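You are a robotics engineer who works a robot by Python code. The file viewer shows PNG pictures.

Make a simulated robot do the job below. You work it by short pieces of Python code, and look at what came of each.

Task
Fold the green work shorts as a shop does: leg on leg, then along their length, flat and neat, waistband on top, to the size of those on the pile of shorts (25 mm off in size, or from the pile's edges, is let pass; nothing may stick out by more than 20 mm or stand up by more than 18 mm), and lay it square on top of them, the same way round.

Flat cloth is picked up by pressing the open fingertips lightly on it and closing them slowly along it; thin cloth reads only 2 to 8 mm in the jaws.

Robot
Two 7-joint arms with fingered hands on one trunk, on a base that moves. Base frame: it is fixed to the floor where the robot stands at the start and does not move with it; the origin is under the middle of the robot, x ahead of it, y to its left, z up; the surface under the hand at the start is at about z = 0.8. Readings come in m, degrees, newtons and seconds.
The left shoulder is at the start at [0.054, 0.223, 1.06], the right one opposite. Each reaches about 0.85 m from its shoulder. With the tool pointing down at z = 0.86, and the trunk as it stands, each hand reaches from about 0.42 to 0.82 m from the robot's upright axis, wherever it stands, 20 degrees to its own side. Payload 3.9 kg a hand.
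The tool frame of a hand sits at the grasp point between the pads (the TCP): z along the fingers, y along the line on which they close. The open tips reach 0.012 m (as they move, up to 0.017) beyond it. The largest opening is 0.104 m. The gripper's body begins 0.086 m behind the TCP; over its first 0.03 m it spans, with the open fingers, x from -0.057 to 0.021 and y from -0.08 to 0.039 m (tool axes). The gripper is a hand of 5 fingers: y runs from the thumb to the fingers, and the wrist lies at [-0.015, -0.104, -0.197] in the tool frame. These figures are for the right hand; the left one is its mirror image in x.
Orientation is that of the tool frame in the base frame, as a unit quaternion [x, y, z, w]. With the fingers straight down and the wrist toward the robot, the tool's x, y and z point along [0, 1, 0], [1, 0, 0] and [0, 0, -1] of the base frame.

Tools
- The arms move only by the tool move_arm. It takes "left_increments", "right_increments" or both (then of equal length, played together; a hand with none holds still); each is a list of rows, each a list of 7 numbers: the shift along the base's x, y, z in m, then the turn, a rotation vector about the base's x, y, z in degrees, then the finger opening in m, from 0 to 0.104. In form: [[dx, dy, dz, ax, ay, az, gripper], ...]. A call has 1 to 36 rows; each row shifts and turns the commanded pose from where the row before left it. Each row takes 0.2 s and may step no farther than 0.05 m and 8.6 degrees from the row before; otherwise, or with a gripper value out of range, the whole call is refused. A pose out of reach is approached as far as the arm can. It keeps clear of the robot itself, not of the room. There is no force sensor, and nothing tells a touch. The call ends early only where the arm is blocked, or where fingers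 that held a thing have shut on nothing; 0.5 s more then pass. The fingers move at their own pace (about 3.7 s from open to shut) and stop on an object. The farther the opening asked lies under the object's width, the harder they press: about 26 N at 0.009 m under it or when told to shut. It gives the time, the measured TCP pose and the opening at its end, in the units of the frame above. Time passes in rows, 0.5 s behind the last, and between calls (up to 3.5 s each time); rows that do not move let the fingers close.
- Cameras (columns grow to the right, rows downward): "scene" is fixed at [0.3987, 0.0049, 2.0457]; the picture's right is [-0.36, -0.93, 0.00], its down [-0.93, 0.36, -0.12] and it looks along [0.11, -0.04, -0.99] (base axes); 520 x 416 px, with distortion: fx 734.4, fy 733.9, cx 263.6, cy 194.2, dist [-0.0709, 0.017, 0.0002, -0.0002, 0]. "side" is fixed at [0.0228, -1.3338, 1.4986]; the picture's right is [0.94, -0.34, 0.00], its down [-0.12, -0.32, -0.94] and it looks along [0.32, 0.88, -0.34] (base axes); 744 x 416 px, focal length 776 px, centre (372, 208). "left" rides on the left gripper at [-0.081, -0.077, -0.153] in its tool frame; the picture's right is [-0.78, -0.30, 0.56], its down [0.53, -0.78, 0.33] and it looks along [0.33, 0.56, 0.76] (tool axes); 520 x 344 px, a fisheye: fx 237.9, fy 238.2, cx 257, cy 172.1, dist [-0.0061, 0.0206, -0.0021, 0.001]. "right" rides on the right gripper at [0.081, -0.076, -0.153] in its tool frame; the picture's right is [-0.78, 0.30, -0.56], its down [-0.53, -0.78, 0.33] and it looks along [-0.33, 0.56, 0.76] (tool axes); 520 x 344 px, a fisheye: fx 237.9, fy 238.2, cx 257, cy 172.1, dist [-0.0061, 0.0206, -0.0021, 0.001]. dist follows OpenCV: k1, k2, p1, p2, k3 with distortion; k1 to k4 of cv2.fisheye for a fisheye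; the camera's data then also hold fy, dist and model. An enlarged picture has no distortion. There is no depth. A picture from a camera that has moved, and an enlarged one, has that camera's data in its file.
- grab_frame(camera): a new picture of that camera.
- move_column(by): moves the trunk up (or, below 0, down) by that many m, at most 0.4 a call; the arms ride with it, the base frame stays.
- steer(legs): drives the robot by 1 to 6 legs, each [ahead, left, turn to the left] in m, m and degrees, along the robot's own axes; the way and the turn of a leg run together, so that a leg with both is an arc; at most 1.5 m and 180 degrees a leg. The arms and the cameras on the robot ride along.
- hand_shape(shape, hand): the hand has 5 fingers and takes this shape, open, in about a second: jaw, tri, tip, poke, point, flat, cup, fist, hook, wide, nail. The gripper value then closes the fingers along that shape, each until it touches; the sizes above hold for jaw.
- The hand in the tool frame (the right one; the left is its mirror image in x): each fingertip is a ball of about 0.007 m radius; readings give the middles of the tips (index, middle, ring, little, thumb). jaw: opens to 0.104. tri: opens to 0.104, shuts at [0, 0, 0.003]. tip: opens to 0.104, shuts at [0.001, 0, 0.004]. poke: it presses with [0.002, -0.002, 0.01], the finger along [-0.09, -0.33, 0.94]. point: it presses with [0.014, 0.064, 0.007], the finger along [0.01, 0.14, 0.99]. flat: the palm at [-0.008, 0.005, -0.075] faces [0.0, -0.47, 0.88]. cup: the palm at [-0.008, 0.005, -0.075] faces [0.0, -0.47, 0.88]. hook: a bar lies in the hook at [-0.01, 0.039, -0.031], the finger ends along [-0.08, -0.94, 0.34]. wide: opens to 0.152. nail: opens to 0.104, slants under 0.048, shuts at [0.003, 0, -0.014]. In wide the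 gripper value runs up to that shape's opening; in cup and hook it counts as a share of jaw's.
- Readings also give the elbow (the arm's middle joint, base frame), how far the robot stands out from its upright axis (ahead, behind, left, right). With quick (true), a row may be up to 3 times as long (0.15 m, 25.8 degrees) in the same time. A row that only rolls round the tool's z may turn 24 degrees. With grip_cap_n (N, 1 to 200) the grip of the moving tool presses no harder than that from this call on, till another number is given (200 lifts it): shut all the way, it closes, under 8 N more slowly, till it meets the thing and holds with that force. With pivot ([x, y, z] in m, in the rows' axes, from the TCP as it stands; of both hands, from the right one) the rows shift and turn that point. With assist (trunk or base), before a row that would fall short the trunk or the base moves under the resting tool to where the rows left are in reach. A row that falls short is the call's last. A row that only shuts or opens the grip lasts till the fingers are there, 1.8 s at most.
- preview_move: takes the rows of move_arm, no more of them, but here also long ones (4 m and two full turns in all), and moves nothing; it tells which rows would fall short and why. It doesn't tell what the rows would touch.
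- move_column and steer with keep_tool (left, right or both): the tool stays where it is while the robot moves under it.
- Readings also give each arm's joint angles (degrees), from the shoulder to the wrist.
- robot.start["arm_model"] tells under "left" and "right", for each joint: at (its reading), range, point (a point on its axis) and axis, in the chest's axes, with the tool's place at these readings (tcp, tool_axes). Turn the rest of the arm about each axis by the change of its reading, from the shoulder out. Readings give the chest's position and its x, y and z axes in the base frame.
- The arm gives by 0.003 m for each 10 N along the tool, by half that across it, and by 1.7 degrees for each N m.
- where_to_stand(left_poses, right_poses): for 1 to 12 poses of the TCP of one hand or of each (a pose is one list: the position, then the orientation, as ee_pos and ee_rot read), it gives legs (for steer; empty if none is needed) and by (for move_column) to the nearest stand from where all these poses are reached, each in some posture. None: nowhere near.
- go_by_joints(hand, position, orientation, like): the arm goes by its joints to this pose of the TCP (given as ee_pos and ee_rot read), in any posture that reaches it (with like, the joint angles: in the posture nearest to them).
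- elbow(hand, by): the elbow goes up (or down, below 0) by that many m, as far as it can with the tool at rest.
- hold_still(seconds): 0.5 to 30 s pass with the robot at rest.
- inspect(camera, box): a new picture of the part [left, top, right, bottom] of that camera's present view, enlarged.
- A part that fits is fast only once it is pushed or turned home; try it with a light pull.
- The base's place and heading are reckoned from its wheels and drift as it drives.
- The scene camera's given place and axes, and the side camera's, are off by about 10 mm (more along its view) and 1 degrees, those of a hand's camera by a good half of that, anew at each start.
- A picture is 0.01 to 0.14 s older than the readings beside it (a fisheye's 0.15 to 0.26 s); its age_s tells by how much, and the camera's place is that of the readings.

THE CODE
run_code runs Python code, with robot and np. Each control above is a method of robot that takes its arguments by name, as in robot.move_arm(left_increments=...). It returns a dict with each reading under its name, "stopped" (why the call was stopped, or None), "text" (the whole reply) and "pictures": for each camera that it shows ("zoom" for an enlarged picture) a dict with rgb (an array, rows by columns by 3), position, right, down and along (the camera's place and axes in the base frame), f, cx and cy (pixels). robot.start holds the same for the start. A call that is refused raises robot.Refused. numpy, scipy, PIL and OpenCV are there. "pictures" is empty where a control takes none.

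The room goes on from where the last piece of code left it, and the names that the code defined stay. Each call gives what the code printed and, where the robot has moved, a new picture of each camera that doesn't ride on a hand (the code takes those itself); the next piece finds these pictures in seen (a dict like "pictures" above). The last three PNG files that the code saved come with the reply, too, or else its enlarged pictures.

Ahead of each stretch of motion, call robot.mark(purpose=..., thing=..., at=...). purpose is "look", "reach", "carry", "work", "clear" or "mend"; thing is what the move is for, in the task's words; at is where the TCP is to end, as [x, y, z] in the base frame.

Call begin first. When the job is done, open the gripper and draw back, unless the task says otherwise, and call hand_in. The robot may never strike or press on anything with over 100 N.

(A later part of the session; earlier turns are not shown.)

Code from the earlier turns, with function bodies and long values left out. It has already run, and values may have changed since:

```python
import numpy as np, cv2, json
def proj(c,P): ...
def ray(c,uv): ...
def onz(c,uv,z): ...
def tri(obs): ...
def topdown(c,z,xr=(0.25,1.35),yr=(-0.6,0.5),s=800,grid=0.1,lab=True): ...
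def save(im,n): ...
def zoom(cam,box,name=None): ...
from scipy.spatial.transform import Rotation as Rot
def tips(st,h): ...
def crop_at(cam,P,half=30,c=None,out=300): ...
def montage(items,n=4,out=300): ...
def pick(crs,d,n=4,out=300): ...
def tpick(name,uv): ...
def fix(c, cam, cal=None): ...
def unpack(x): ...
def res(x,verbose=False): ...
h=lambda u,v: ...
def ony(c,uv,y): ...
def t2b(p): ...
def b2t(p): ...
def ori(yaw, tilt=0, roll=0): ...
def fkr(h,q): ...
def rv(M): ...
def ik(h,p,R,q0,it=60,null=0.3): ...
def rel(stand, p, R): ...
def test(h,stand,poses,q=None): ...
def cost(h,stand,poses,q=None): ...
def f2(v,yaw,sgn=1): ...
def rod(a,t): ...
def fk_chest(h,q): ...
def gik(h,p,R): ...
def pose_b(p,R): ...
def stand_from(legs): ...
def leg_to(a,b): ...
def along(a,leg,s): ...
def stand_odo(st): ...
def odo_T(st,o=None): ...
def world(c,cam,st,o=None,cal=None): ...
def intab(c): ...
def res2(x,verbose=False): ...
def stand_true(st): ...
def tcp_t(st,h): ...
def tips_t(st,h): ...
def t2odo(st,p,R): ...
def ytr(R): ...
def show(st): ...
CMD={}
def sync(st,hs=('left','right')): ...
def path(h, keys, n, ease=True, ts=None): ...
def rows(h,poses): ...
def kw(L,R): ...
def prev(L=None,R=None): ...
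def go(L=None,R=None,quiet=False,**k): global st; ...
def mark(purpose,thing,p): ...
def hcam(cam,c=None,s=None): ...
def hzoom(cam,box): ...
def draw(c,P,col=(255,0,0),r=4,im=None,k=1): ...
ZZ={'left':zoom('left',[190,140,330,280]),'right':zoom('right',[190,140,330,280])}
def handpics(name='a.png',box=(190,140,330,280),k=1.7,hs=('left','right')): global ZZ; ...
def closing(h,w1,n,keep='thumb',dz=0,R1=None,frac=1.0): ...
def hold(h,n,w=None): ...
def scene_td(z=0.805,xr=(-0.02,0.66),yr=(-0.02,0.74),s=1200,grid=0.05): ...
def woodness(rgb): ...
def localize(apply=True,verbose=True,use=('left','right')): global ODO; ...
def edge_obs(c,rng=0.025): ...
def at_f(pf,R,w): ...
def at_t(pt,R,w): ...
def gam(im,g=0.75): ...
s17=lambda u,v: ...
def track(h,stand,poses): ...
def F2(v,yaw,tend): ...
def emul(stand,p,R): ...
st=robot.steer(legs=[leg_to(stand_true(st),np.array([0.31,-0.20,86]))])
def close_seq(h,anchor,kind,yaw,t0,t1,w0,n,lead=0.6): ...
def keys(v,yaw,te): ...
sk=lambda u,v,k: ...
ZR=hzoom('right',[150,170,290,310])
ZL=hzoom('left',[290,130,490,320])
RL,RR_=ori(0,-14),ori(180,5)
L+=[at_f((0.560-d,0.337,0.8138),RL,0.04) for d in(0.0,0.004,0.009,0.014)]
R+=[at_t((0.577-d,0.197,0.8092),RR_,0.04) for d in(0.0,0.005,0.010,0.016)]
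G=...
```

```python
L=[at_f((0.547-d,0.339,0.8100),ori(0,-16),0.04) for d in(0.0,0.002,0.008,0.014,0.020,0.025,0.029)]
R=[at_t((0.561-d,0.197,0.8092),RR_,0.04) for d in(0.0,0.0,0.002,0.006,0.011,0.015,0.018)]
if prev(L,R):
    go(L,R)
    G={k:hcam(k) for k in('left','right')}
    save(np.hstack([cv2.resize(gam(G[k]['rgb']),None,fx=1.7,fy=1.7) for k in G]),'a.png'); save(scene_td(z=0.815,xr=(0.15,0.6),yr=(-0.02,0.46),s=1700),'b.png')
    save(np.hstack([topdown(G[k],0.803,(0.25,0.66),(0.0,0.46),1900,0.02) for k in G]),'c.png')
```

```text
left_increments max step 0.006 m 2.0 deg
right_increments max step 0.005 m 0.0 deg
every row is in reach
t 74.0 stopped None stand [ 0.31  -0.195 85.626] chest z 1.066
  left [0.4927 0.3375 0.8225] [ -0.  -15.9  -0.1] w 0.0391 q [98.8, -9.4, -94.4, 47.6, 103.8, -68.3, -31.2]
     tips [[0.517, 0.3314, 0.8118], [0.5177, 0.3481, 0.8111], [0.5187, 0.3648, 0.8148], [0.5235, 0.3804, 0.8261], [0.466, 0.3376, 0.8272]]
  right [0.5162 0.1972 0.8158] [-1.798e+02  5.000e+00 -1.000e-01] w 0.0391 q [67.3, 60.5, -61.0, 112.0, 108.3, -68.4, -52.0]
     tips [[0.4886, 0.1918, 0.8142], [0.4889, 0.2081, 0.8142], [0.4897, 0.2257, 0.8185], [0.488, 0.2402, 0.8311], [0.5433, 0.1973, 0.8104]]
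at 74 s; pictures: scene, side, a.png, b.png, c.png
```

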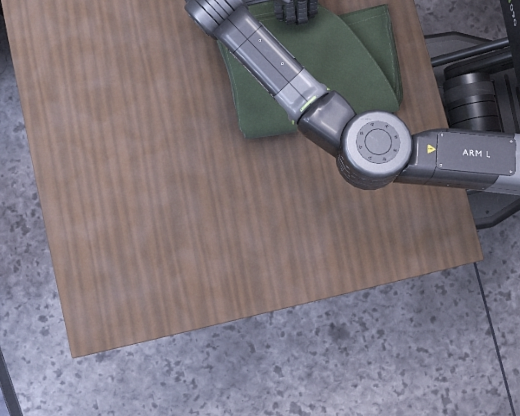

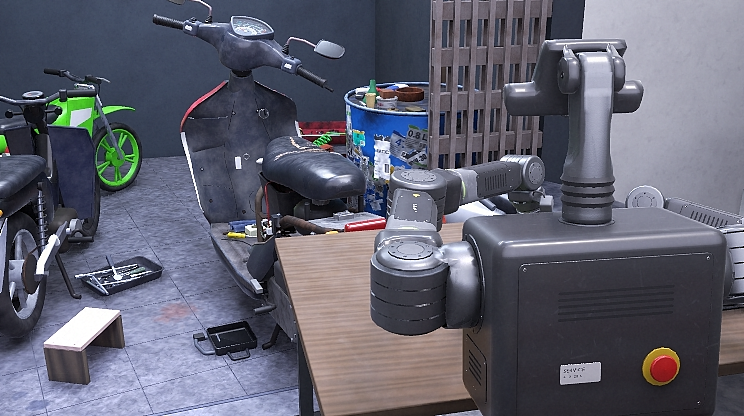

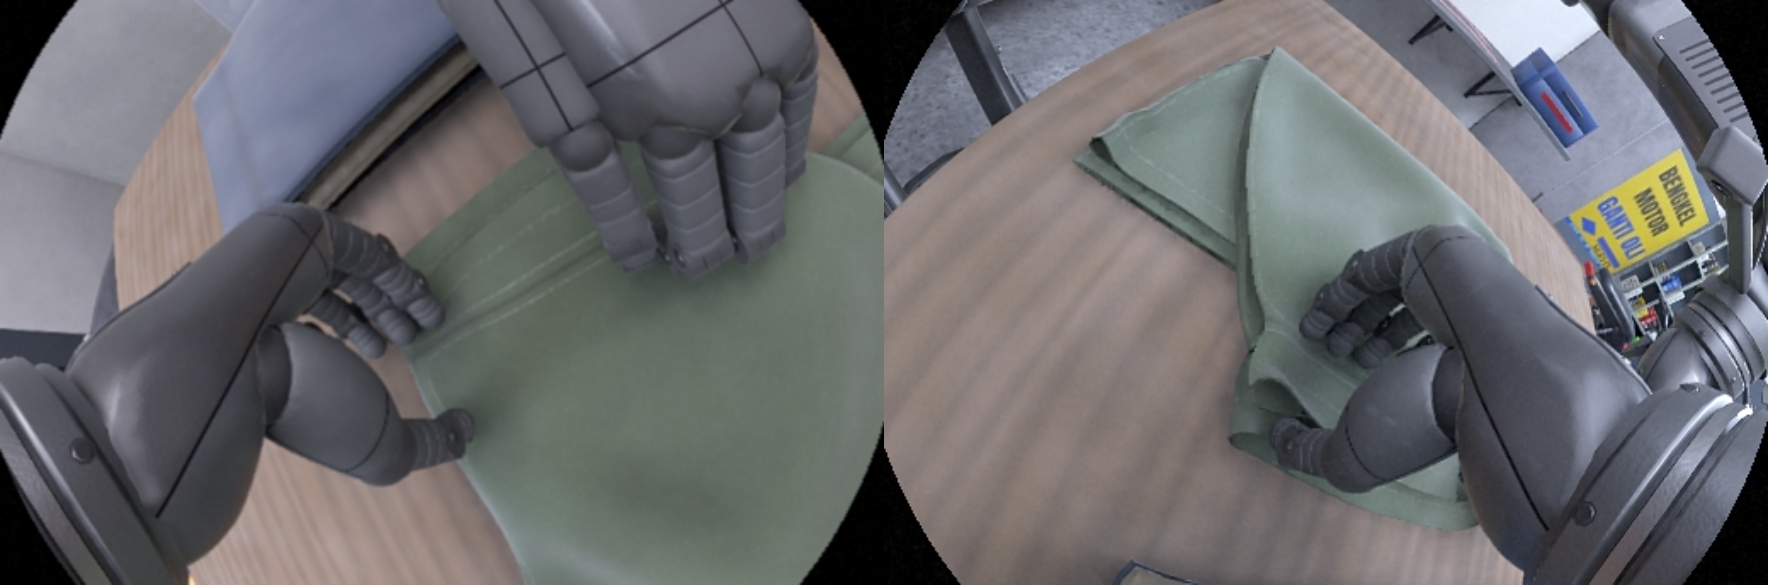

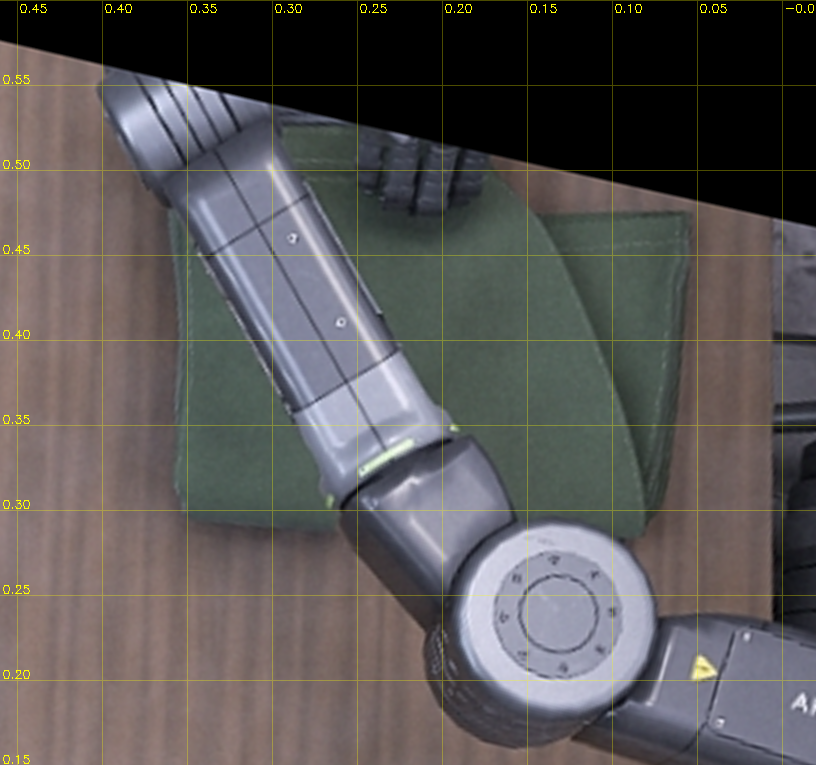

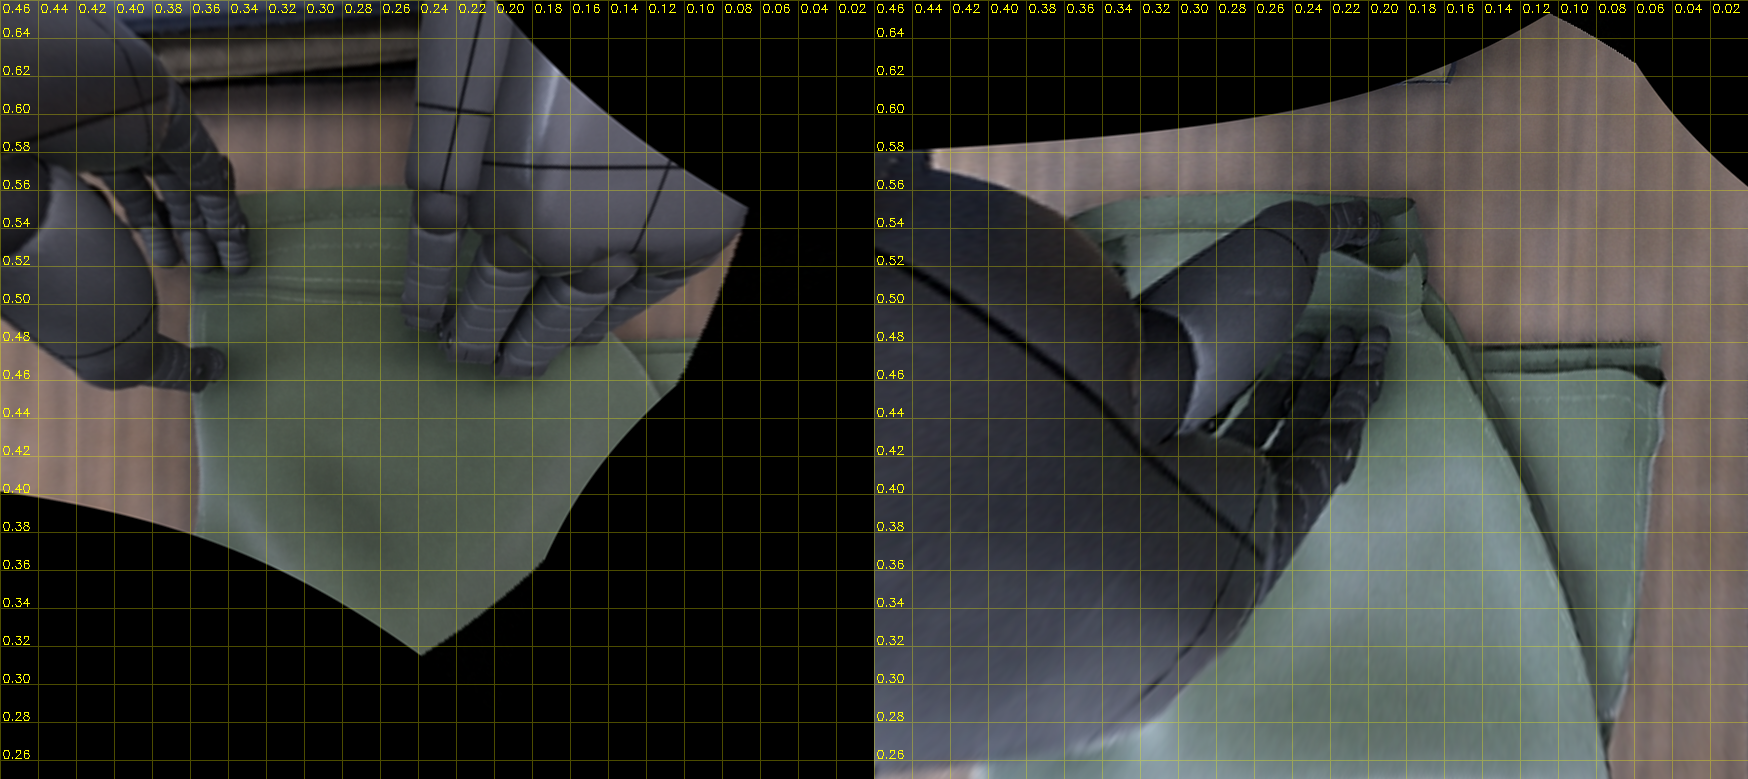

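```python
def carry_poses(h,s):
    v,yw=(0.335,-8) if h=='left' else (0.11,8)
    Rs=Rot.from_euler('z',s[2],degrees=True); end=Rs.apply([0.72,0.1125 if h=='left' else -0.1125,1.125])+[s[0],s[1],0]
    return [((0.305,v,0.86),ori(yw,9)),((0.305,v,0.817),ori(yw,9)),((0.325,v,0.818),ori(yw,20)),((0.40,v+0.02,0.95),ori(yw+5,10)),(end,ori(s[2]+yw,18))]
for hd in (50,60,70,80):
    for u in (0.0,0.08,0.16,0.24):
        for v in (-0.28,-0.34,-0.40):
            s=(u,v,hd); b=track('right',s,carry_poses('right',s))
            if b.min()<3: continue
            a=track('left',s,carry_poses('left',s)); print(s,a.round(0),b.round(0))
```

```text
(0.0, -0.28, 50) [53. 55. 54. 26. 43.] [18. 17. 12. 21. 46.]
(0.0, -0.34, 50) [ 37.  35.  33. -38.  41.] [13. 13. 11. 21. 46.]
(0.0, -0.4, 50) [-28. -31. -34. -84.  35.] [ 6.  5.  4. 12. 45.]
(0.08, -0.28, 50) [53. 55. 60. 45. 42.] [ 7.  7.  4. 20. 46.]
(0.0, -0.28, 60) [ 38.  37.  36. -31.  43.] [18. 16. 11. 19. 46.]
(0.0, -0.34, 60) [-15. -18. -19. -75.  45.] [17. 17. 12. 20. 46.]
(0.0, -0.4, 60) [ -66.  -69.  -70. -122.   45.] [17. 17. 12. 20. 45.]
(0.08, -0.28, 60) [49. 51. 50. 32. 43.] [16. 16. 11. 19. 46.]
(0.08, -0.34, 60) [ 37.  35.  33. -31.  41.] [13. 13.  9. 18. 46.]
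(0.08, -0.4, 60) [-30. -33. -36. -81.  45.] [ 8.  8.  6. 18. 46.]
(0.0, -0.28, 70) [ -4.  -7.  -8. -68.  45.] [16. 14. 10. 14. 46.]
(0.0, -0.34, 70) [ -53.  -55.  -57. -113.   45.] [16. 15. 11. 16. 46.]
(0.0, -0.4, 70) [-105. -109. -108. -165.   45.] [16. 16. 11. 18. 46.]
(0.08, -0.28, 70) [ 34.  33.  32. -20.  45.] [15. 11.  9. 16. 46.]
(0.08, -0.34, 70) [-15. -18. -21. -68.  45.] [17. 16. 11. 16. 46.]
(0.08, -0.4, 70) [ -67.  -71.  -73. -113.   45.] [15. 14. 10. 17. 46.]
(0.16, -0.28, 70) [45. 46. 45. 29. 43.] [11.  8.  7. 18. 45.]
(0.16, -0.34, 70) [ 31.  29.  25. -29.  45.] [11. 11.  7. 16. 46.]
(0.16, -0.4, 70) [-39. -42. -46. -81.  45.] [ 8.  8.  5. 15. 46.]
(0.0, -0.28, 80) [ -48.  -51.  -49. -147.   45.] [12. 11.  7.  9. 46.]
(0.0, -0.34, 80) [ -95.  -96.  -97. -157.   45.] [13. 12.  8. 12. 46.]
(0.0, -0.4, 80) [-146. -150. -148. -208.   45.] [14. 14.  9. 14. 46.]
(0.08, -0.34, 80) [ -55.  -58.  -59. -108.   45.] [16. 15. 11. 13. 46.]
(0.08, -0.4, 80) [-108. -111. -112. -161.   45.] [15. 14. 10. 14. 46.]
(0.16, -0.34, 80) [-23. -26. -30. -69.  45.] [15. 12. 11. 15. 46.]
(0.16, -0.4, 80) [ -77.  -80.  -84. -123.   45.] [14. 13.  8. 14. 46.]
(0.24, -0.34, 80) [  5.  -3. -18. -38.  45.] [ 8.  8.  4. 15. 45.]
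(0.24, -0.4, 80) [-57. -60. -65. -92.  45.] [ 7.  7.  3. 13. 46.]
at 74 s; pictures: none, as the robot has not moved
```

```python
SG=np.array([0.07,-0.295,58])
Lup=[(CMD['left'][0]+[0,0,0.04],ori(0,-10),0.045),(CMD['left'][0]+[-0.04,0.0,0.10],ori(4,0),0.052)]
Rup=[(CMD['right'][0]+[0,0,0.04],ori(178,5),0.045),(CMD['right'][0]+[0.0,0.0,0.10],ori(150,5),0.052)]
L=Lup+[(*emul(SG,p,R),0.05) for p,R in [((0.33,0.30,0.92),ori(0,5))]+carry_poses('left',SG)]
R=Rup+[(*emul(SG,p,R),0.05) for p,R in [((0.37,0.04,0.92),ori(60,5))]+carry_poses('right',SG)]
ok=prev(L,R)
lg=leg_to(stand_true(st),SG); print(lg,[round(np.hypot(max(0.02-p[0],0,p[0]-0.08),0.02-p[1]),3) for p in [along(stand_true(st),lg,s) for s in np.linspace(0,1,6)]])
if ok:
    mark('reach','folded green work shorts, folded edge',(0.305,0.335,0.817))
    L=path('left',Lup,7); R=path('right',Rup,7); go(L,R,quiet=True)
    G={k:hcam(k) for k in('left','right')}; save(np.hstack([cv2.resize(gam(G[k]['rgb']),None,fx=1.7,fy=1.7) for k in G]),'c.png')
    st=robot.steer(legs=[lg]); show(st); localize()
    G={k:hcam(k) for k in('left','right')}
    save(np.hstack([cv2.resize(gam(G[k]['rgb']),None,fx=1.7,fy=1.7) for k in G]),'a.png'); save(scene_td(z=0.815,xr=(0.15,0.6),yr=(-0.02,0.46),s=1700),'b.png')
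```

```text
left_increments max step 0.219 m 53.6 deg
right_increments max step 0.261 m 62.4 deg
every row is in reach
[-0.1715740414866868, 0.19916265076920953, -27.62636263006945] [np.float64(0.315), np.float64(0.307), np.float64(0.303), np.float64(0.303), np.float64(0.307), np.float64(0.315)]
t 78.5 stopped None stand [ 0.064 -0.294 58.526] chest z 1.0655
  left [0.4348 0.1169 0.9215] [-23.2  -0.    0. ] w 0.0513 q [104.7, 10.1, -87.9, 71.2, 108.3, -60.1, -23.4]
     tips [[0.4627, 0.0982, 0.9175], [0.4688, 0.1142, 0.9168], [0.4769, 0.13, 0.9209], [0.4846, 0.143, 0.934], [0.4034, 0.1305, 0.9191]]
  right [ 0.4266 -0.0376  0.9144] [122.7   5.1   0.2] w 0.0509 q [78.9, 68.2, -57.7, 126.2, 98.2, -63.6, -8.7]
     tips [[0.4039, -0.0124, 0.913], [0.4184, -0.0031, 0.9134], [0.4328, 0.0055, 0.9172], [0.4444, 0.015, 0.9295], [0.4448, -0.0658, 0.9083]]
   left edge 2 10 res mm 3.8 +- 1.3
   left edge 3 36 res mm -0.0 +- 0.5
   right edge 0 42 res mm -0.8 +- 2.4
stand [ 0.0636 -0.2943 58.5264] -> [ 0.0658 -0.2936 58.3295]
at 78 s; pictures: scene, side, c.png, a.png, b.png
```

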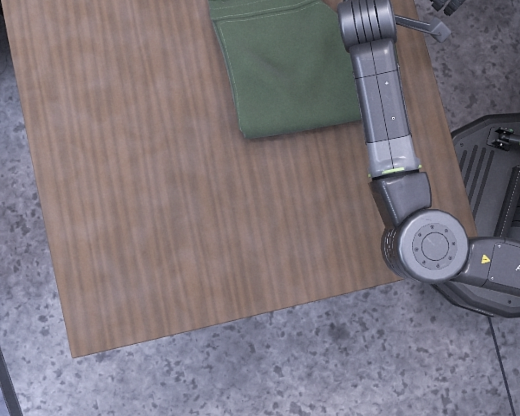

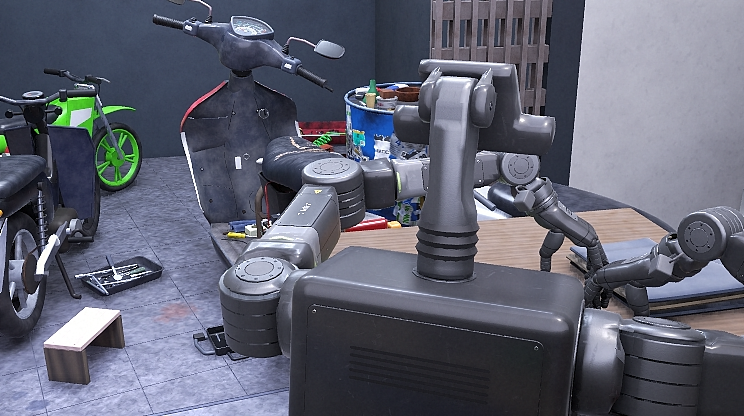

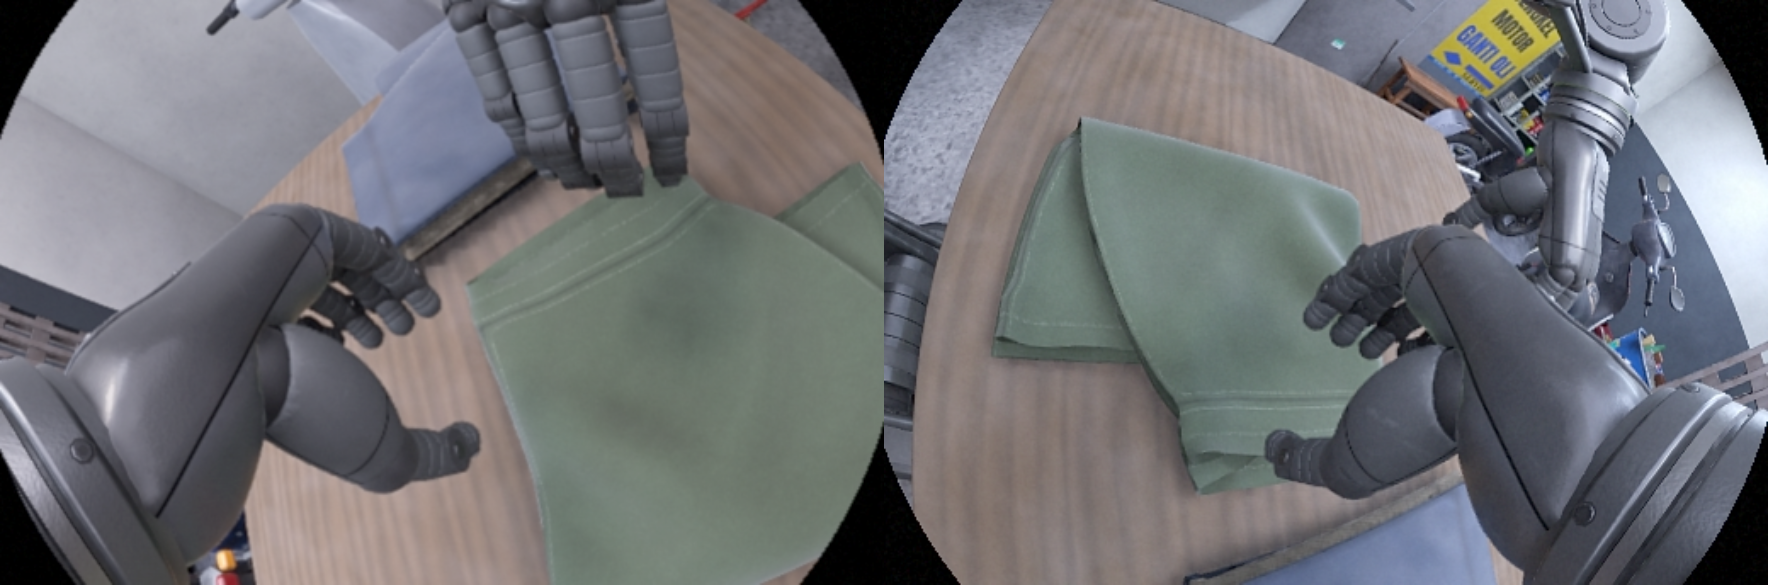

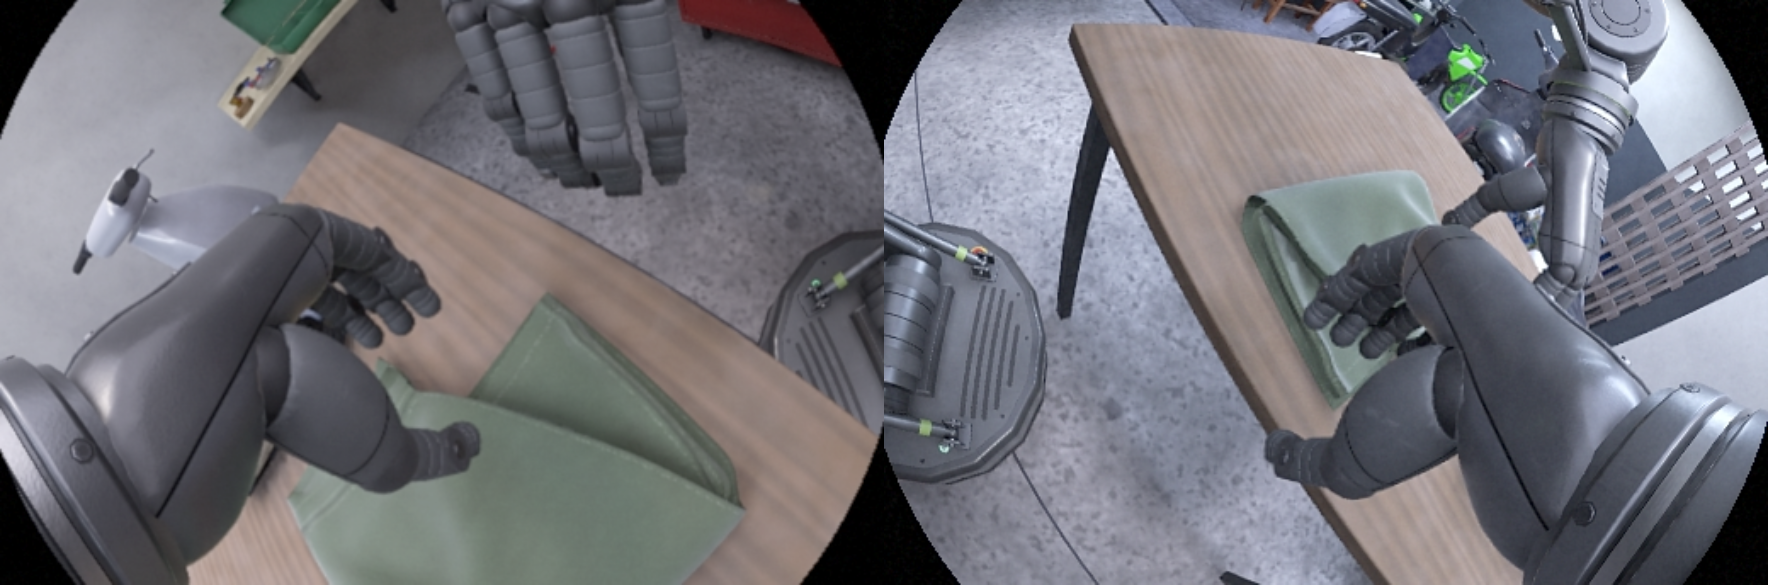

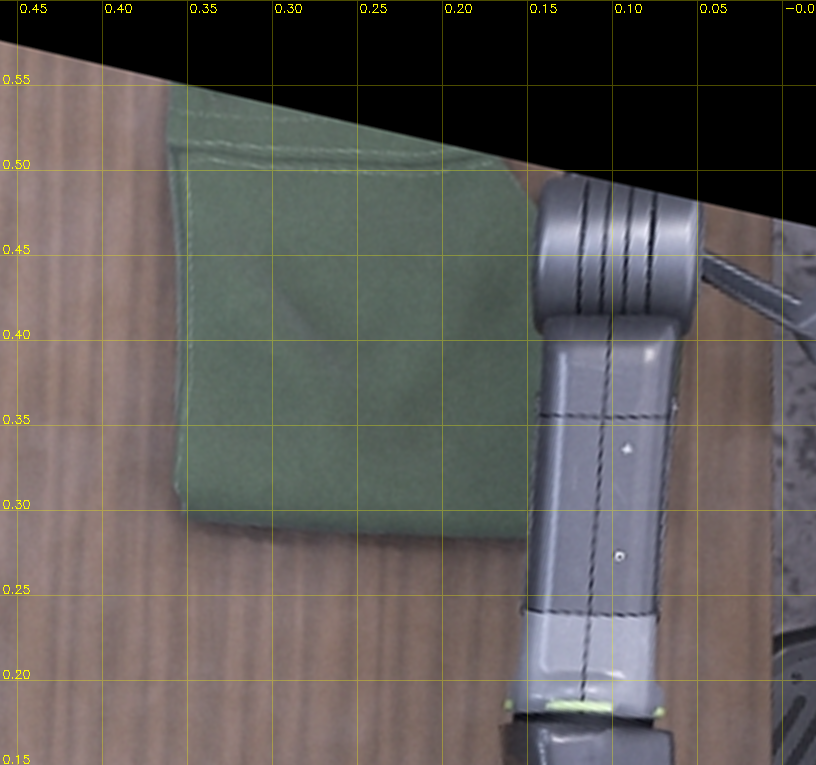

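```python
ZR=hzoom('right',[195,85,335,205]); ZL=hzoom('left',[300,160,460,330])
save(np.hstack([cv2.resize(gam(z['rgb']),None,fx=1.7,fy=1.7,interpolation=cv2.INTER_CUBIC) for z in (ZL,ZR)]),'a.png')
```

```text
at 78 s; pictures: a.png
```

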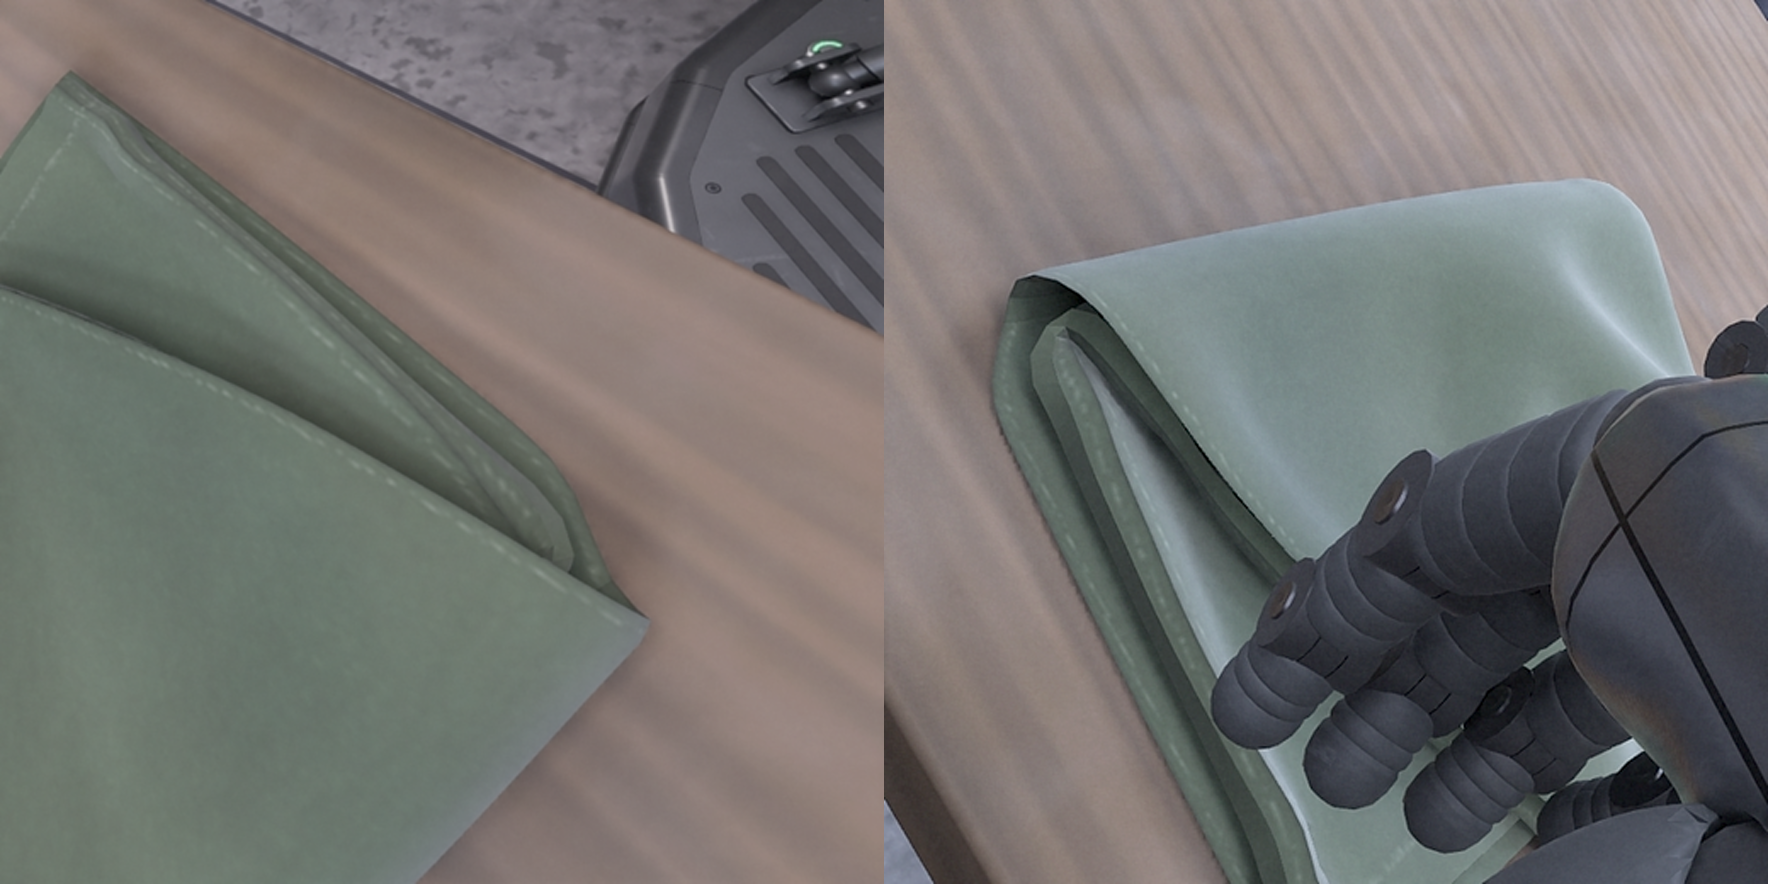

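```python
for n,a_,b_ in (('outer nose',(649,623),(1022-884,279)),('notch bottom',(560,470),(995-884,395)),('inner nose',(560,548),(1058-884,330))):
    p,e=tri([(ZL,sk(*a_,1.7)),(ZR,sk(*b_,1.7))]); print(n,p.round(4),np.round(e,4))
def onv(c,uv,v):
    d=ray(c,uv); o=np.array(c['position']); return o+d*(v-o[1])/d[1]
for n,uv,v in (('outer top',(1060,280),0.083),('outer top2',(1085,297),0.085),('inner outer surf',(1075,307),0.088),('inner tip',(1040,335),0.083),('far crest',(1590,178),0.33),('far crest2',(1640,215),0.35)):
    print(n,onv(ZR,sk(uv[0]-884,uv[1],1.7),v).round(4))
```

```text
outer nose [0.2854 0.0823 0.8168] [0.0005 0.0005]
notch bottom [0.3079 0.0661 0.8042] [0.0009 0.0009]
inner nose [0.3023 0.081  0.8196] [0.0007 0.0007]
outer top [0.2926 0.083  0.8272]
outer top2 [0.2995 0.085  0.8295]
inner outer surf [0.2977 0.088  0.8217]
inner tip [0.2977 0.083  0.8109]
far crest [0.304  0.33   0.8369]
far crest2 [0.3225 0.35   0.8359]
at 78 s; pictures: none, as the robot has not moved
```

```python
L=path('left',[((0.35,0.29,0.915),ori(-12,4),0.052),((0.312,0.333,0.89),ori(-7,8),0.052),((0.311,0.333,0.862),ori(-6,9),0.052)],20,ts=[0,0.45,0.8,1])
R=path('right',[((0.36,0.03,0.915),ori(66,6),0.052),((0.308,0.105,0.89),ori(20,8),0.052),((0.302,0.116,0.862),ori(6,9),0.052)],20,ts=[0,0.49,0.87,1])
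if prev(L,R):
    go(L,R); localize(apply=False)
    G={k:hcam(k) for k in('left','right')}
    save(np.hstack([cv2.resize(gam(G[k]['rgb']),None,fx=1.7,fy=1.7) for k in G]),'a.png')
    save(np.hstack([topdown(G[k],0.817,(0.22,0.6),(0.02,0.42),2200,0.02) for k in G]),'b.png')
```

```text
left_increments max step 0.025 m 1.7 deg
right_increments max step 0.017 m 7.8 deg
every row is in reach
t 83.6 stopped None stand [ 0.066 -0.294 58.329] chest z 1.0647
  left [0.3111 0.3327 0.8625] [-6.1  9.1  0.2] w 0.0513 q [93.3, 32.3, -82.0, 63.0, 112.7, -55.2, -43.1]
     tips [[0.3434, 0.323, 0.8638], [0.3447, 0.34, 0.863], [0.3471, 0.3576, 0.8673], [0.3486, 0.3724, 0.8807], [0.2779, 0.3364, 0.8547]]
  right [0.3018 0.1165 0.8621] [ 6.   9.  -0.2] w 0.0509 q [107.9, -3.1, -101.9, 93.0, 72.4, -115.7, 143.4]
     tips [[0.3345, 0.1254, 0.8629], [0.3363, 0.1083, 0.8635], [0.3372, 0.0915, 0.8674], [0.3396, 0.0769, 0.8798], [0.269, 0.1129, 0.8537]]
   left edge 1 1 res mm 0.1 +- 0.0
   left edge 3 1 res mm 6.7 +- 0.0
   right edge 2 2 res mm 4.2 +- 1.8
   right edge 3 18 res mm -0.6 +- 2.5
stand [ 0.0658 -0.2936 58.3295] -> [ 0.0637 -0.2976 58.2964]
at 84 s; pictures: scene, side, a.png, b.png
```

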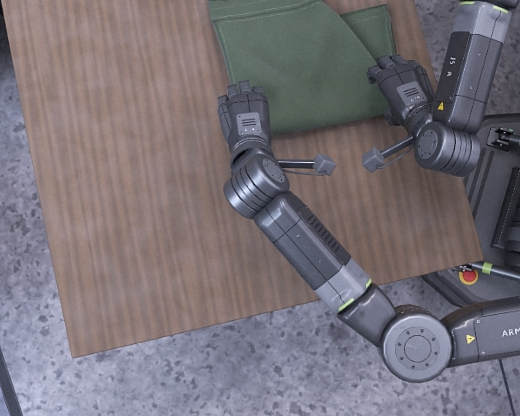

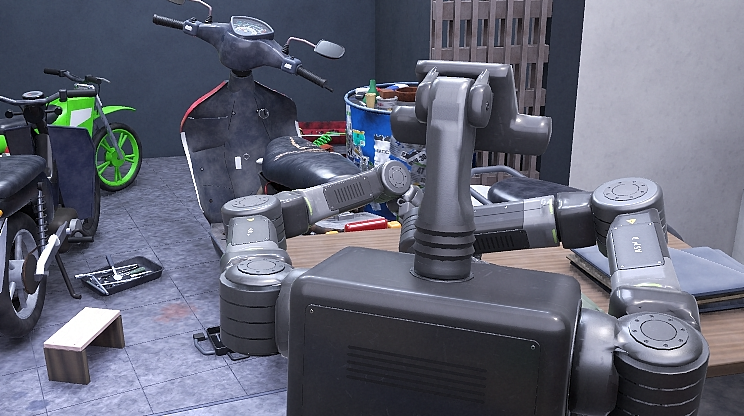

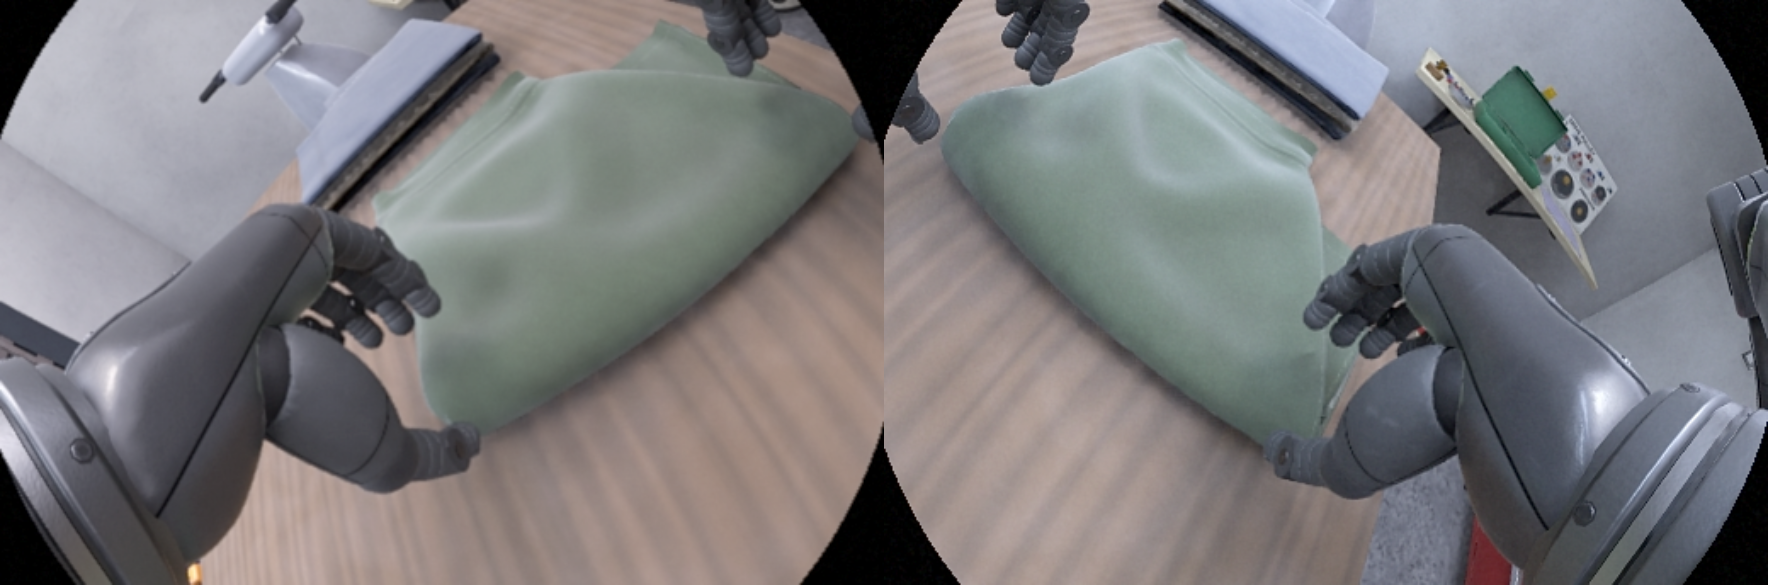

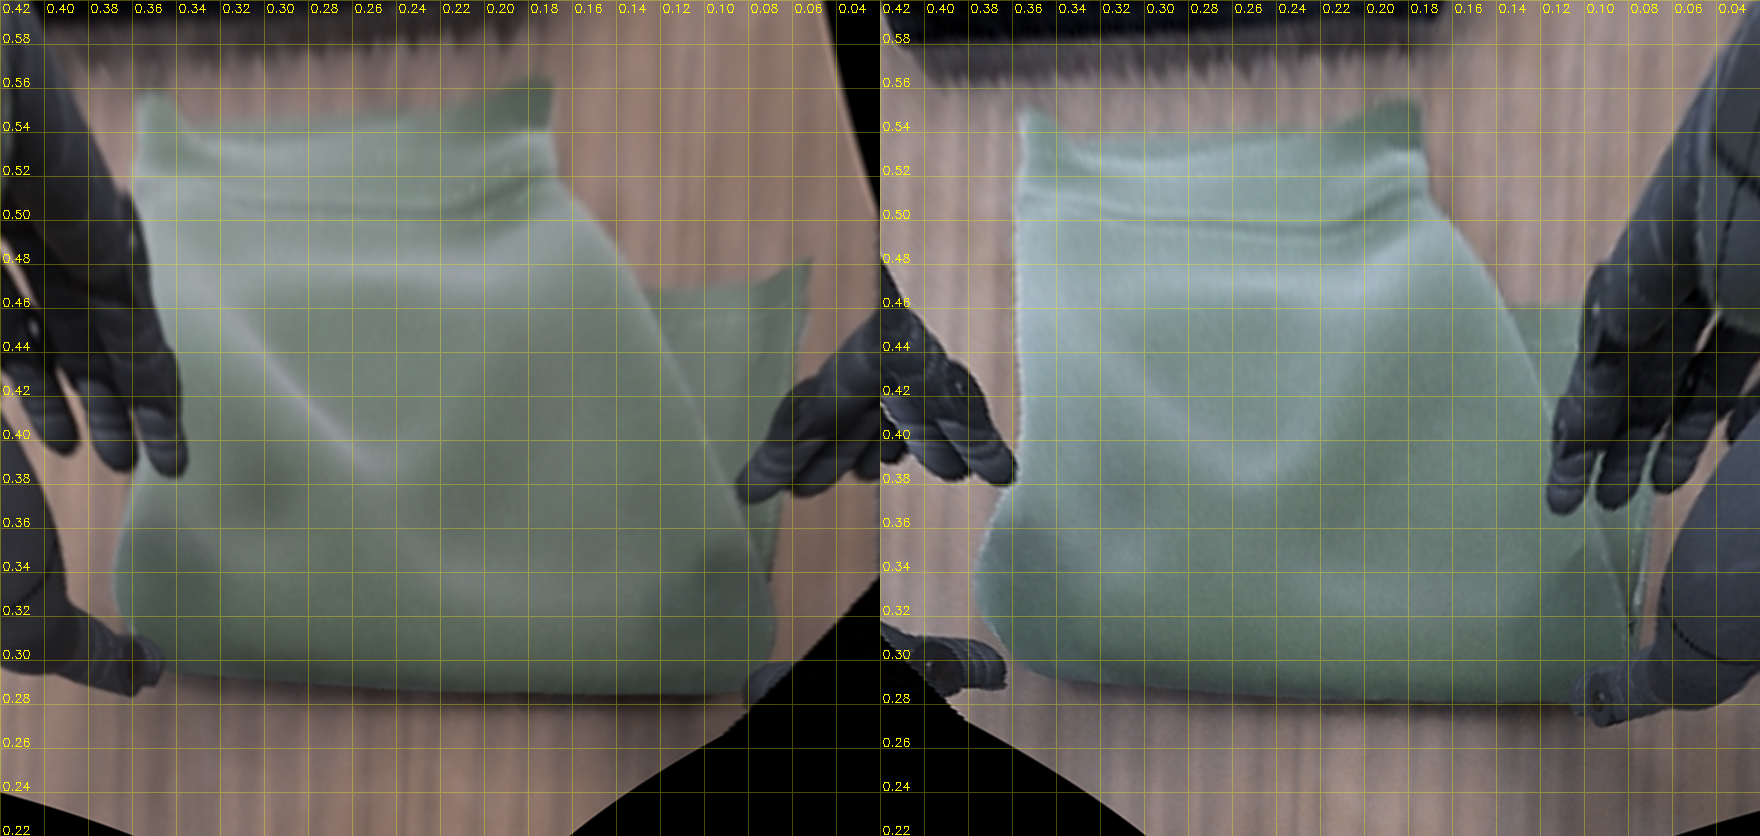

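```python
Ld=path('left',[at_t((0.279,0.336,0.8088),ori(-6,9),0.052)],6); Rd=path('right',[at_t((0.268,0.113,0.8088),ori(6,9),0.052)],6)
def fing(ps): p,R,w=ps; return p+R.apply([0,w/2+0.008,0.004])
print(fing(Ld[-1]),fing(Rd[-1]))
Lc=close_seq('left',fing(Ld[-1]),'fingers',-6,9,20,0.052,10); Rc=close_seq('right',fing(Rd[-1]),'fingers',6,9,20,0.052,10)
if prev(Ld+Lc,Rd+Rc):
    go(Ld,Rd); handpics('a.png',box=(170,110,370,310))
```

```text
[0.34595046 0.32896322 0.81844986] [0.33495046 0.12003678 0.81844986]
left_increments max step 0.009 m 1.1 deg
right_increments max step 0.009 m 1.1 deg
every row is in reach
t 85.2 stopped None stand [ 0.066 -0.294 58.329] chest z 1.066
  left [0.312  0.3321 0.8186] [-6.1  9.1  0.2] w 0.0515 q [88.4, 31.4, -81.4, 61.4, 111.9, -52.2, -46.4]
     tips [[0.3443, 0.3224, 0.8199], [0.3456, 0.3395, 0.8191], [0.348, 0.357, 0.8234], [0.3495, 0.3719, 0.8368], [0.2788, 0.3358, 0.8108]]
  right [0.301  0.1166 0.8178] [ 6.   9.1 -0.2] w 0.0509 q [100.9, -3.6, -103.3, 91.6, 66.1, -115.3, 144.2]
     tips [[0.3338, 0.1256, 0.8187], [0.3356, 0.1085, 0.8193], [0.3373, 0.0921, 0.8233], [0.3389, 0.0771, 0.8356], [0.2682, 0.1131, 0.8094]]
at 85 s; pictures: scene, side, a.png
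```

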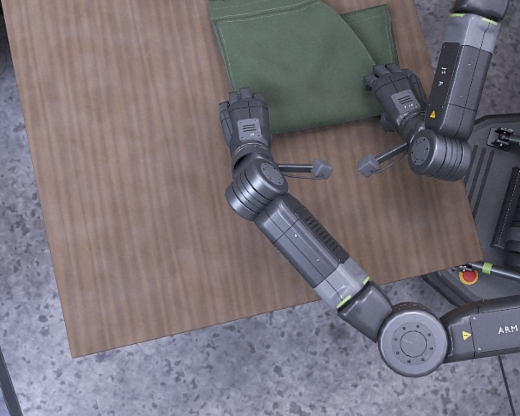

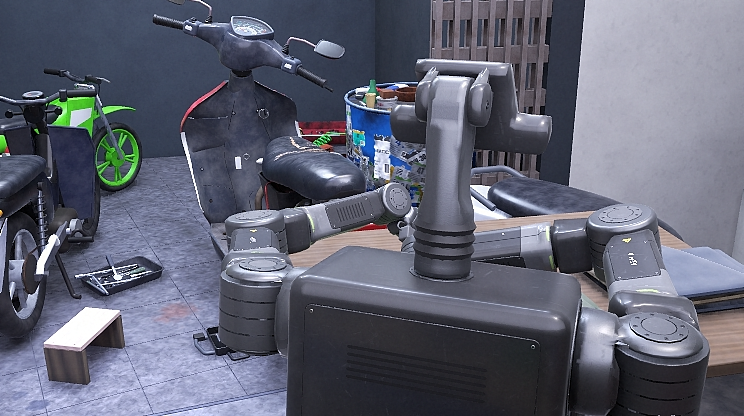

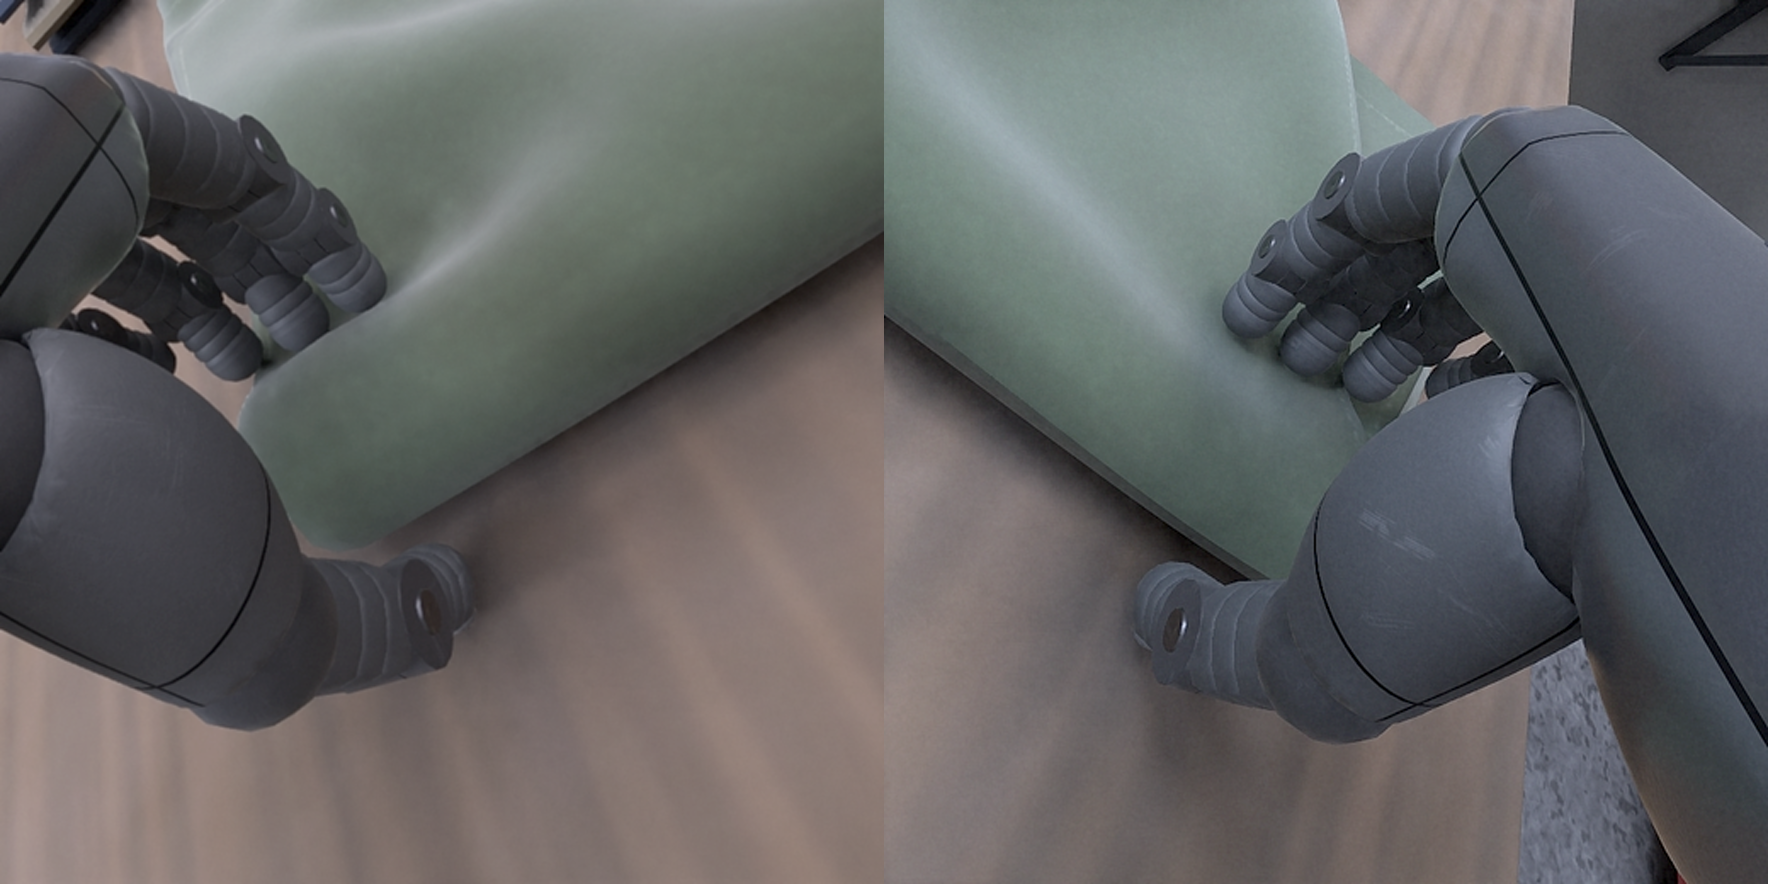

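```python
mark('carry','folded green work shorts',(0.40,0.34,0.95))
go(Lc+[Lc[-1]]*2,Rc+[Rc[-1]]*2,grip_cap_n=18); handpics('a.png',box=(170,110,370,310))
pl,pr=CMD['left'][0],CMD['right'][0]
L=path('left',[(pl+[0.02,0,0.06],ori(-6,14),0)],4); R=path('right',[(pr+[0.02,0,0.06],ori(6,14),0)],4)
if prev(L,R):
    go(L,R)
    G={k:hcam(k) for k in('left','right')}
    save(np.hstack([cv2.resize(gam(G[k]['rgb']),None,fx=1.7,fy=1.7) for k in G]),'b.png')
    save(cv2.resize(gam(zoom('scene',[200,0,440,170])['rgb']),None,fx=2,fy=2),'c.png')
```

```text
t 88.2 stopped None stand [ 0.066 -0.294 58.329] chest z 1.066
  left [0.3343 0.3291 0.8198] [-6.2 19.9  0.1] w 0.0139 q [82.2, 31.4, -74.3, 61.2, 117.2, -46.8, -54.6]
     tips [[0.3499, 0.3215, 0.821], [0.3511, 0.3385, 0.8214], [0.3475, 0.3564, 0.8225], [0.3447, 0.37, 0.8351], [0.3292, 0.3276, 0.8173]]
  right [0.3235 0.119  0.8193] [ 6.2 20.1 -0.3] w 0.0125 q [105.5, -7.7, -113.0, 90.2, 67.0, -115.3, 146.7]
     tips [[0.3375, 0.125, 0.8206], [0.339, 0.1098, 0.8201], [0.3362, 0.0923, 0.8218], [0.3339, 0.0764, 0.8346], [0.3195, 0.121, 0.8178]]
left_increments max step 0.019 m 1.8 deg
right_increments max step 0.019 m 1.8 deg
every row is in reach
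t 89.7 stopped None stand [ 0.066 -0.294 58.329] chest z 1.0647
  left [0.3552 0.3297 0.8787] [-6.  13.9 -0.2] w 0.012 q [93.2, 26.9, -79.9, 57.4, 115.0, -53.1, -45.1]
     tips [[0.3691, 0.3242, 0.8786], [0.3708, 0.3389, 0.8785], [0.3673, 0.3566, 0.8798], [0.366, 0.3714, 0.8927], [0.3502, 0.3287, 0.8769]]
  right [0.3441 0.1189 0.8784] [ 6.  14.  -0.3] w 0.0091 q [114.5, -0.8, -108.4, 94.5, 74.2, -112.2, 141.6]
     tips [[0.3581, 0.1271, 0.8782], [0.3588, 0.1093, 0.8776], [0.3541, 0.0923, 0.8792], [0.3547, 0.0764, 0.8918], [0.3393, 0.1208, 0.8759]]
at 90 s; pictures: scene, side, a.png, b.png, c.png
```

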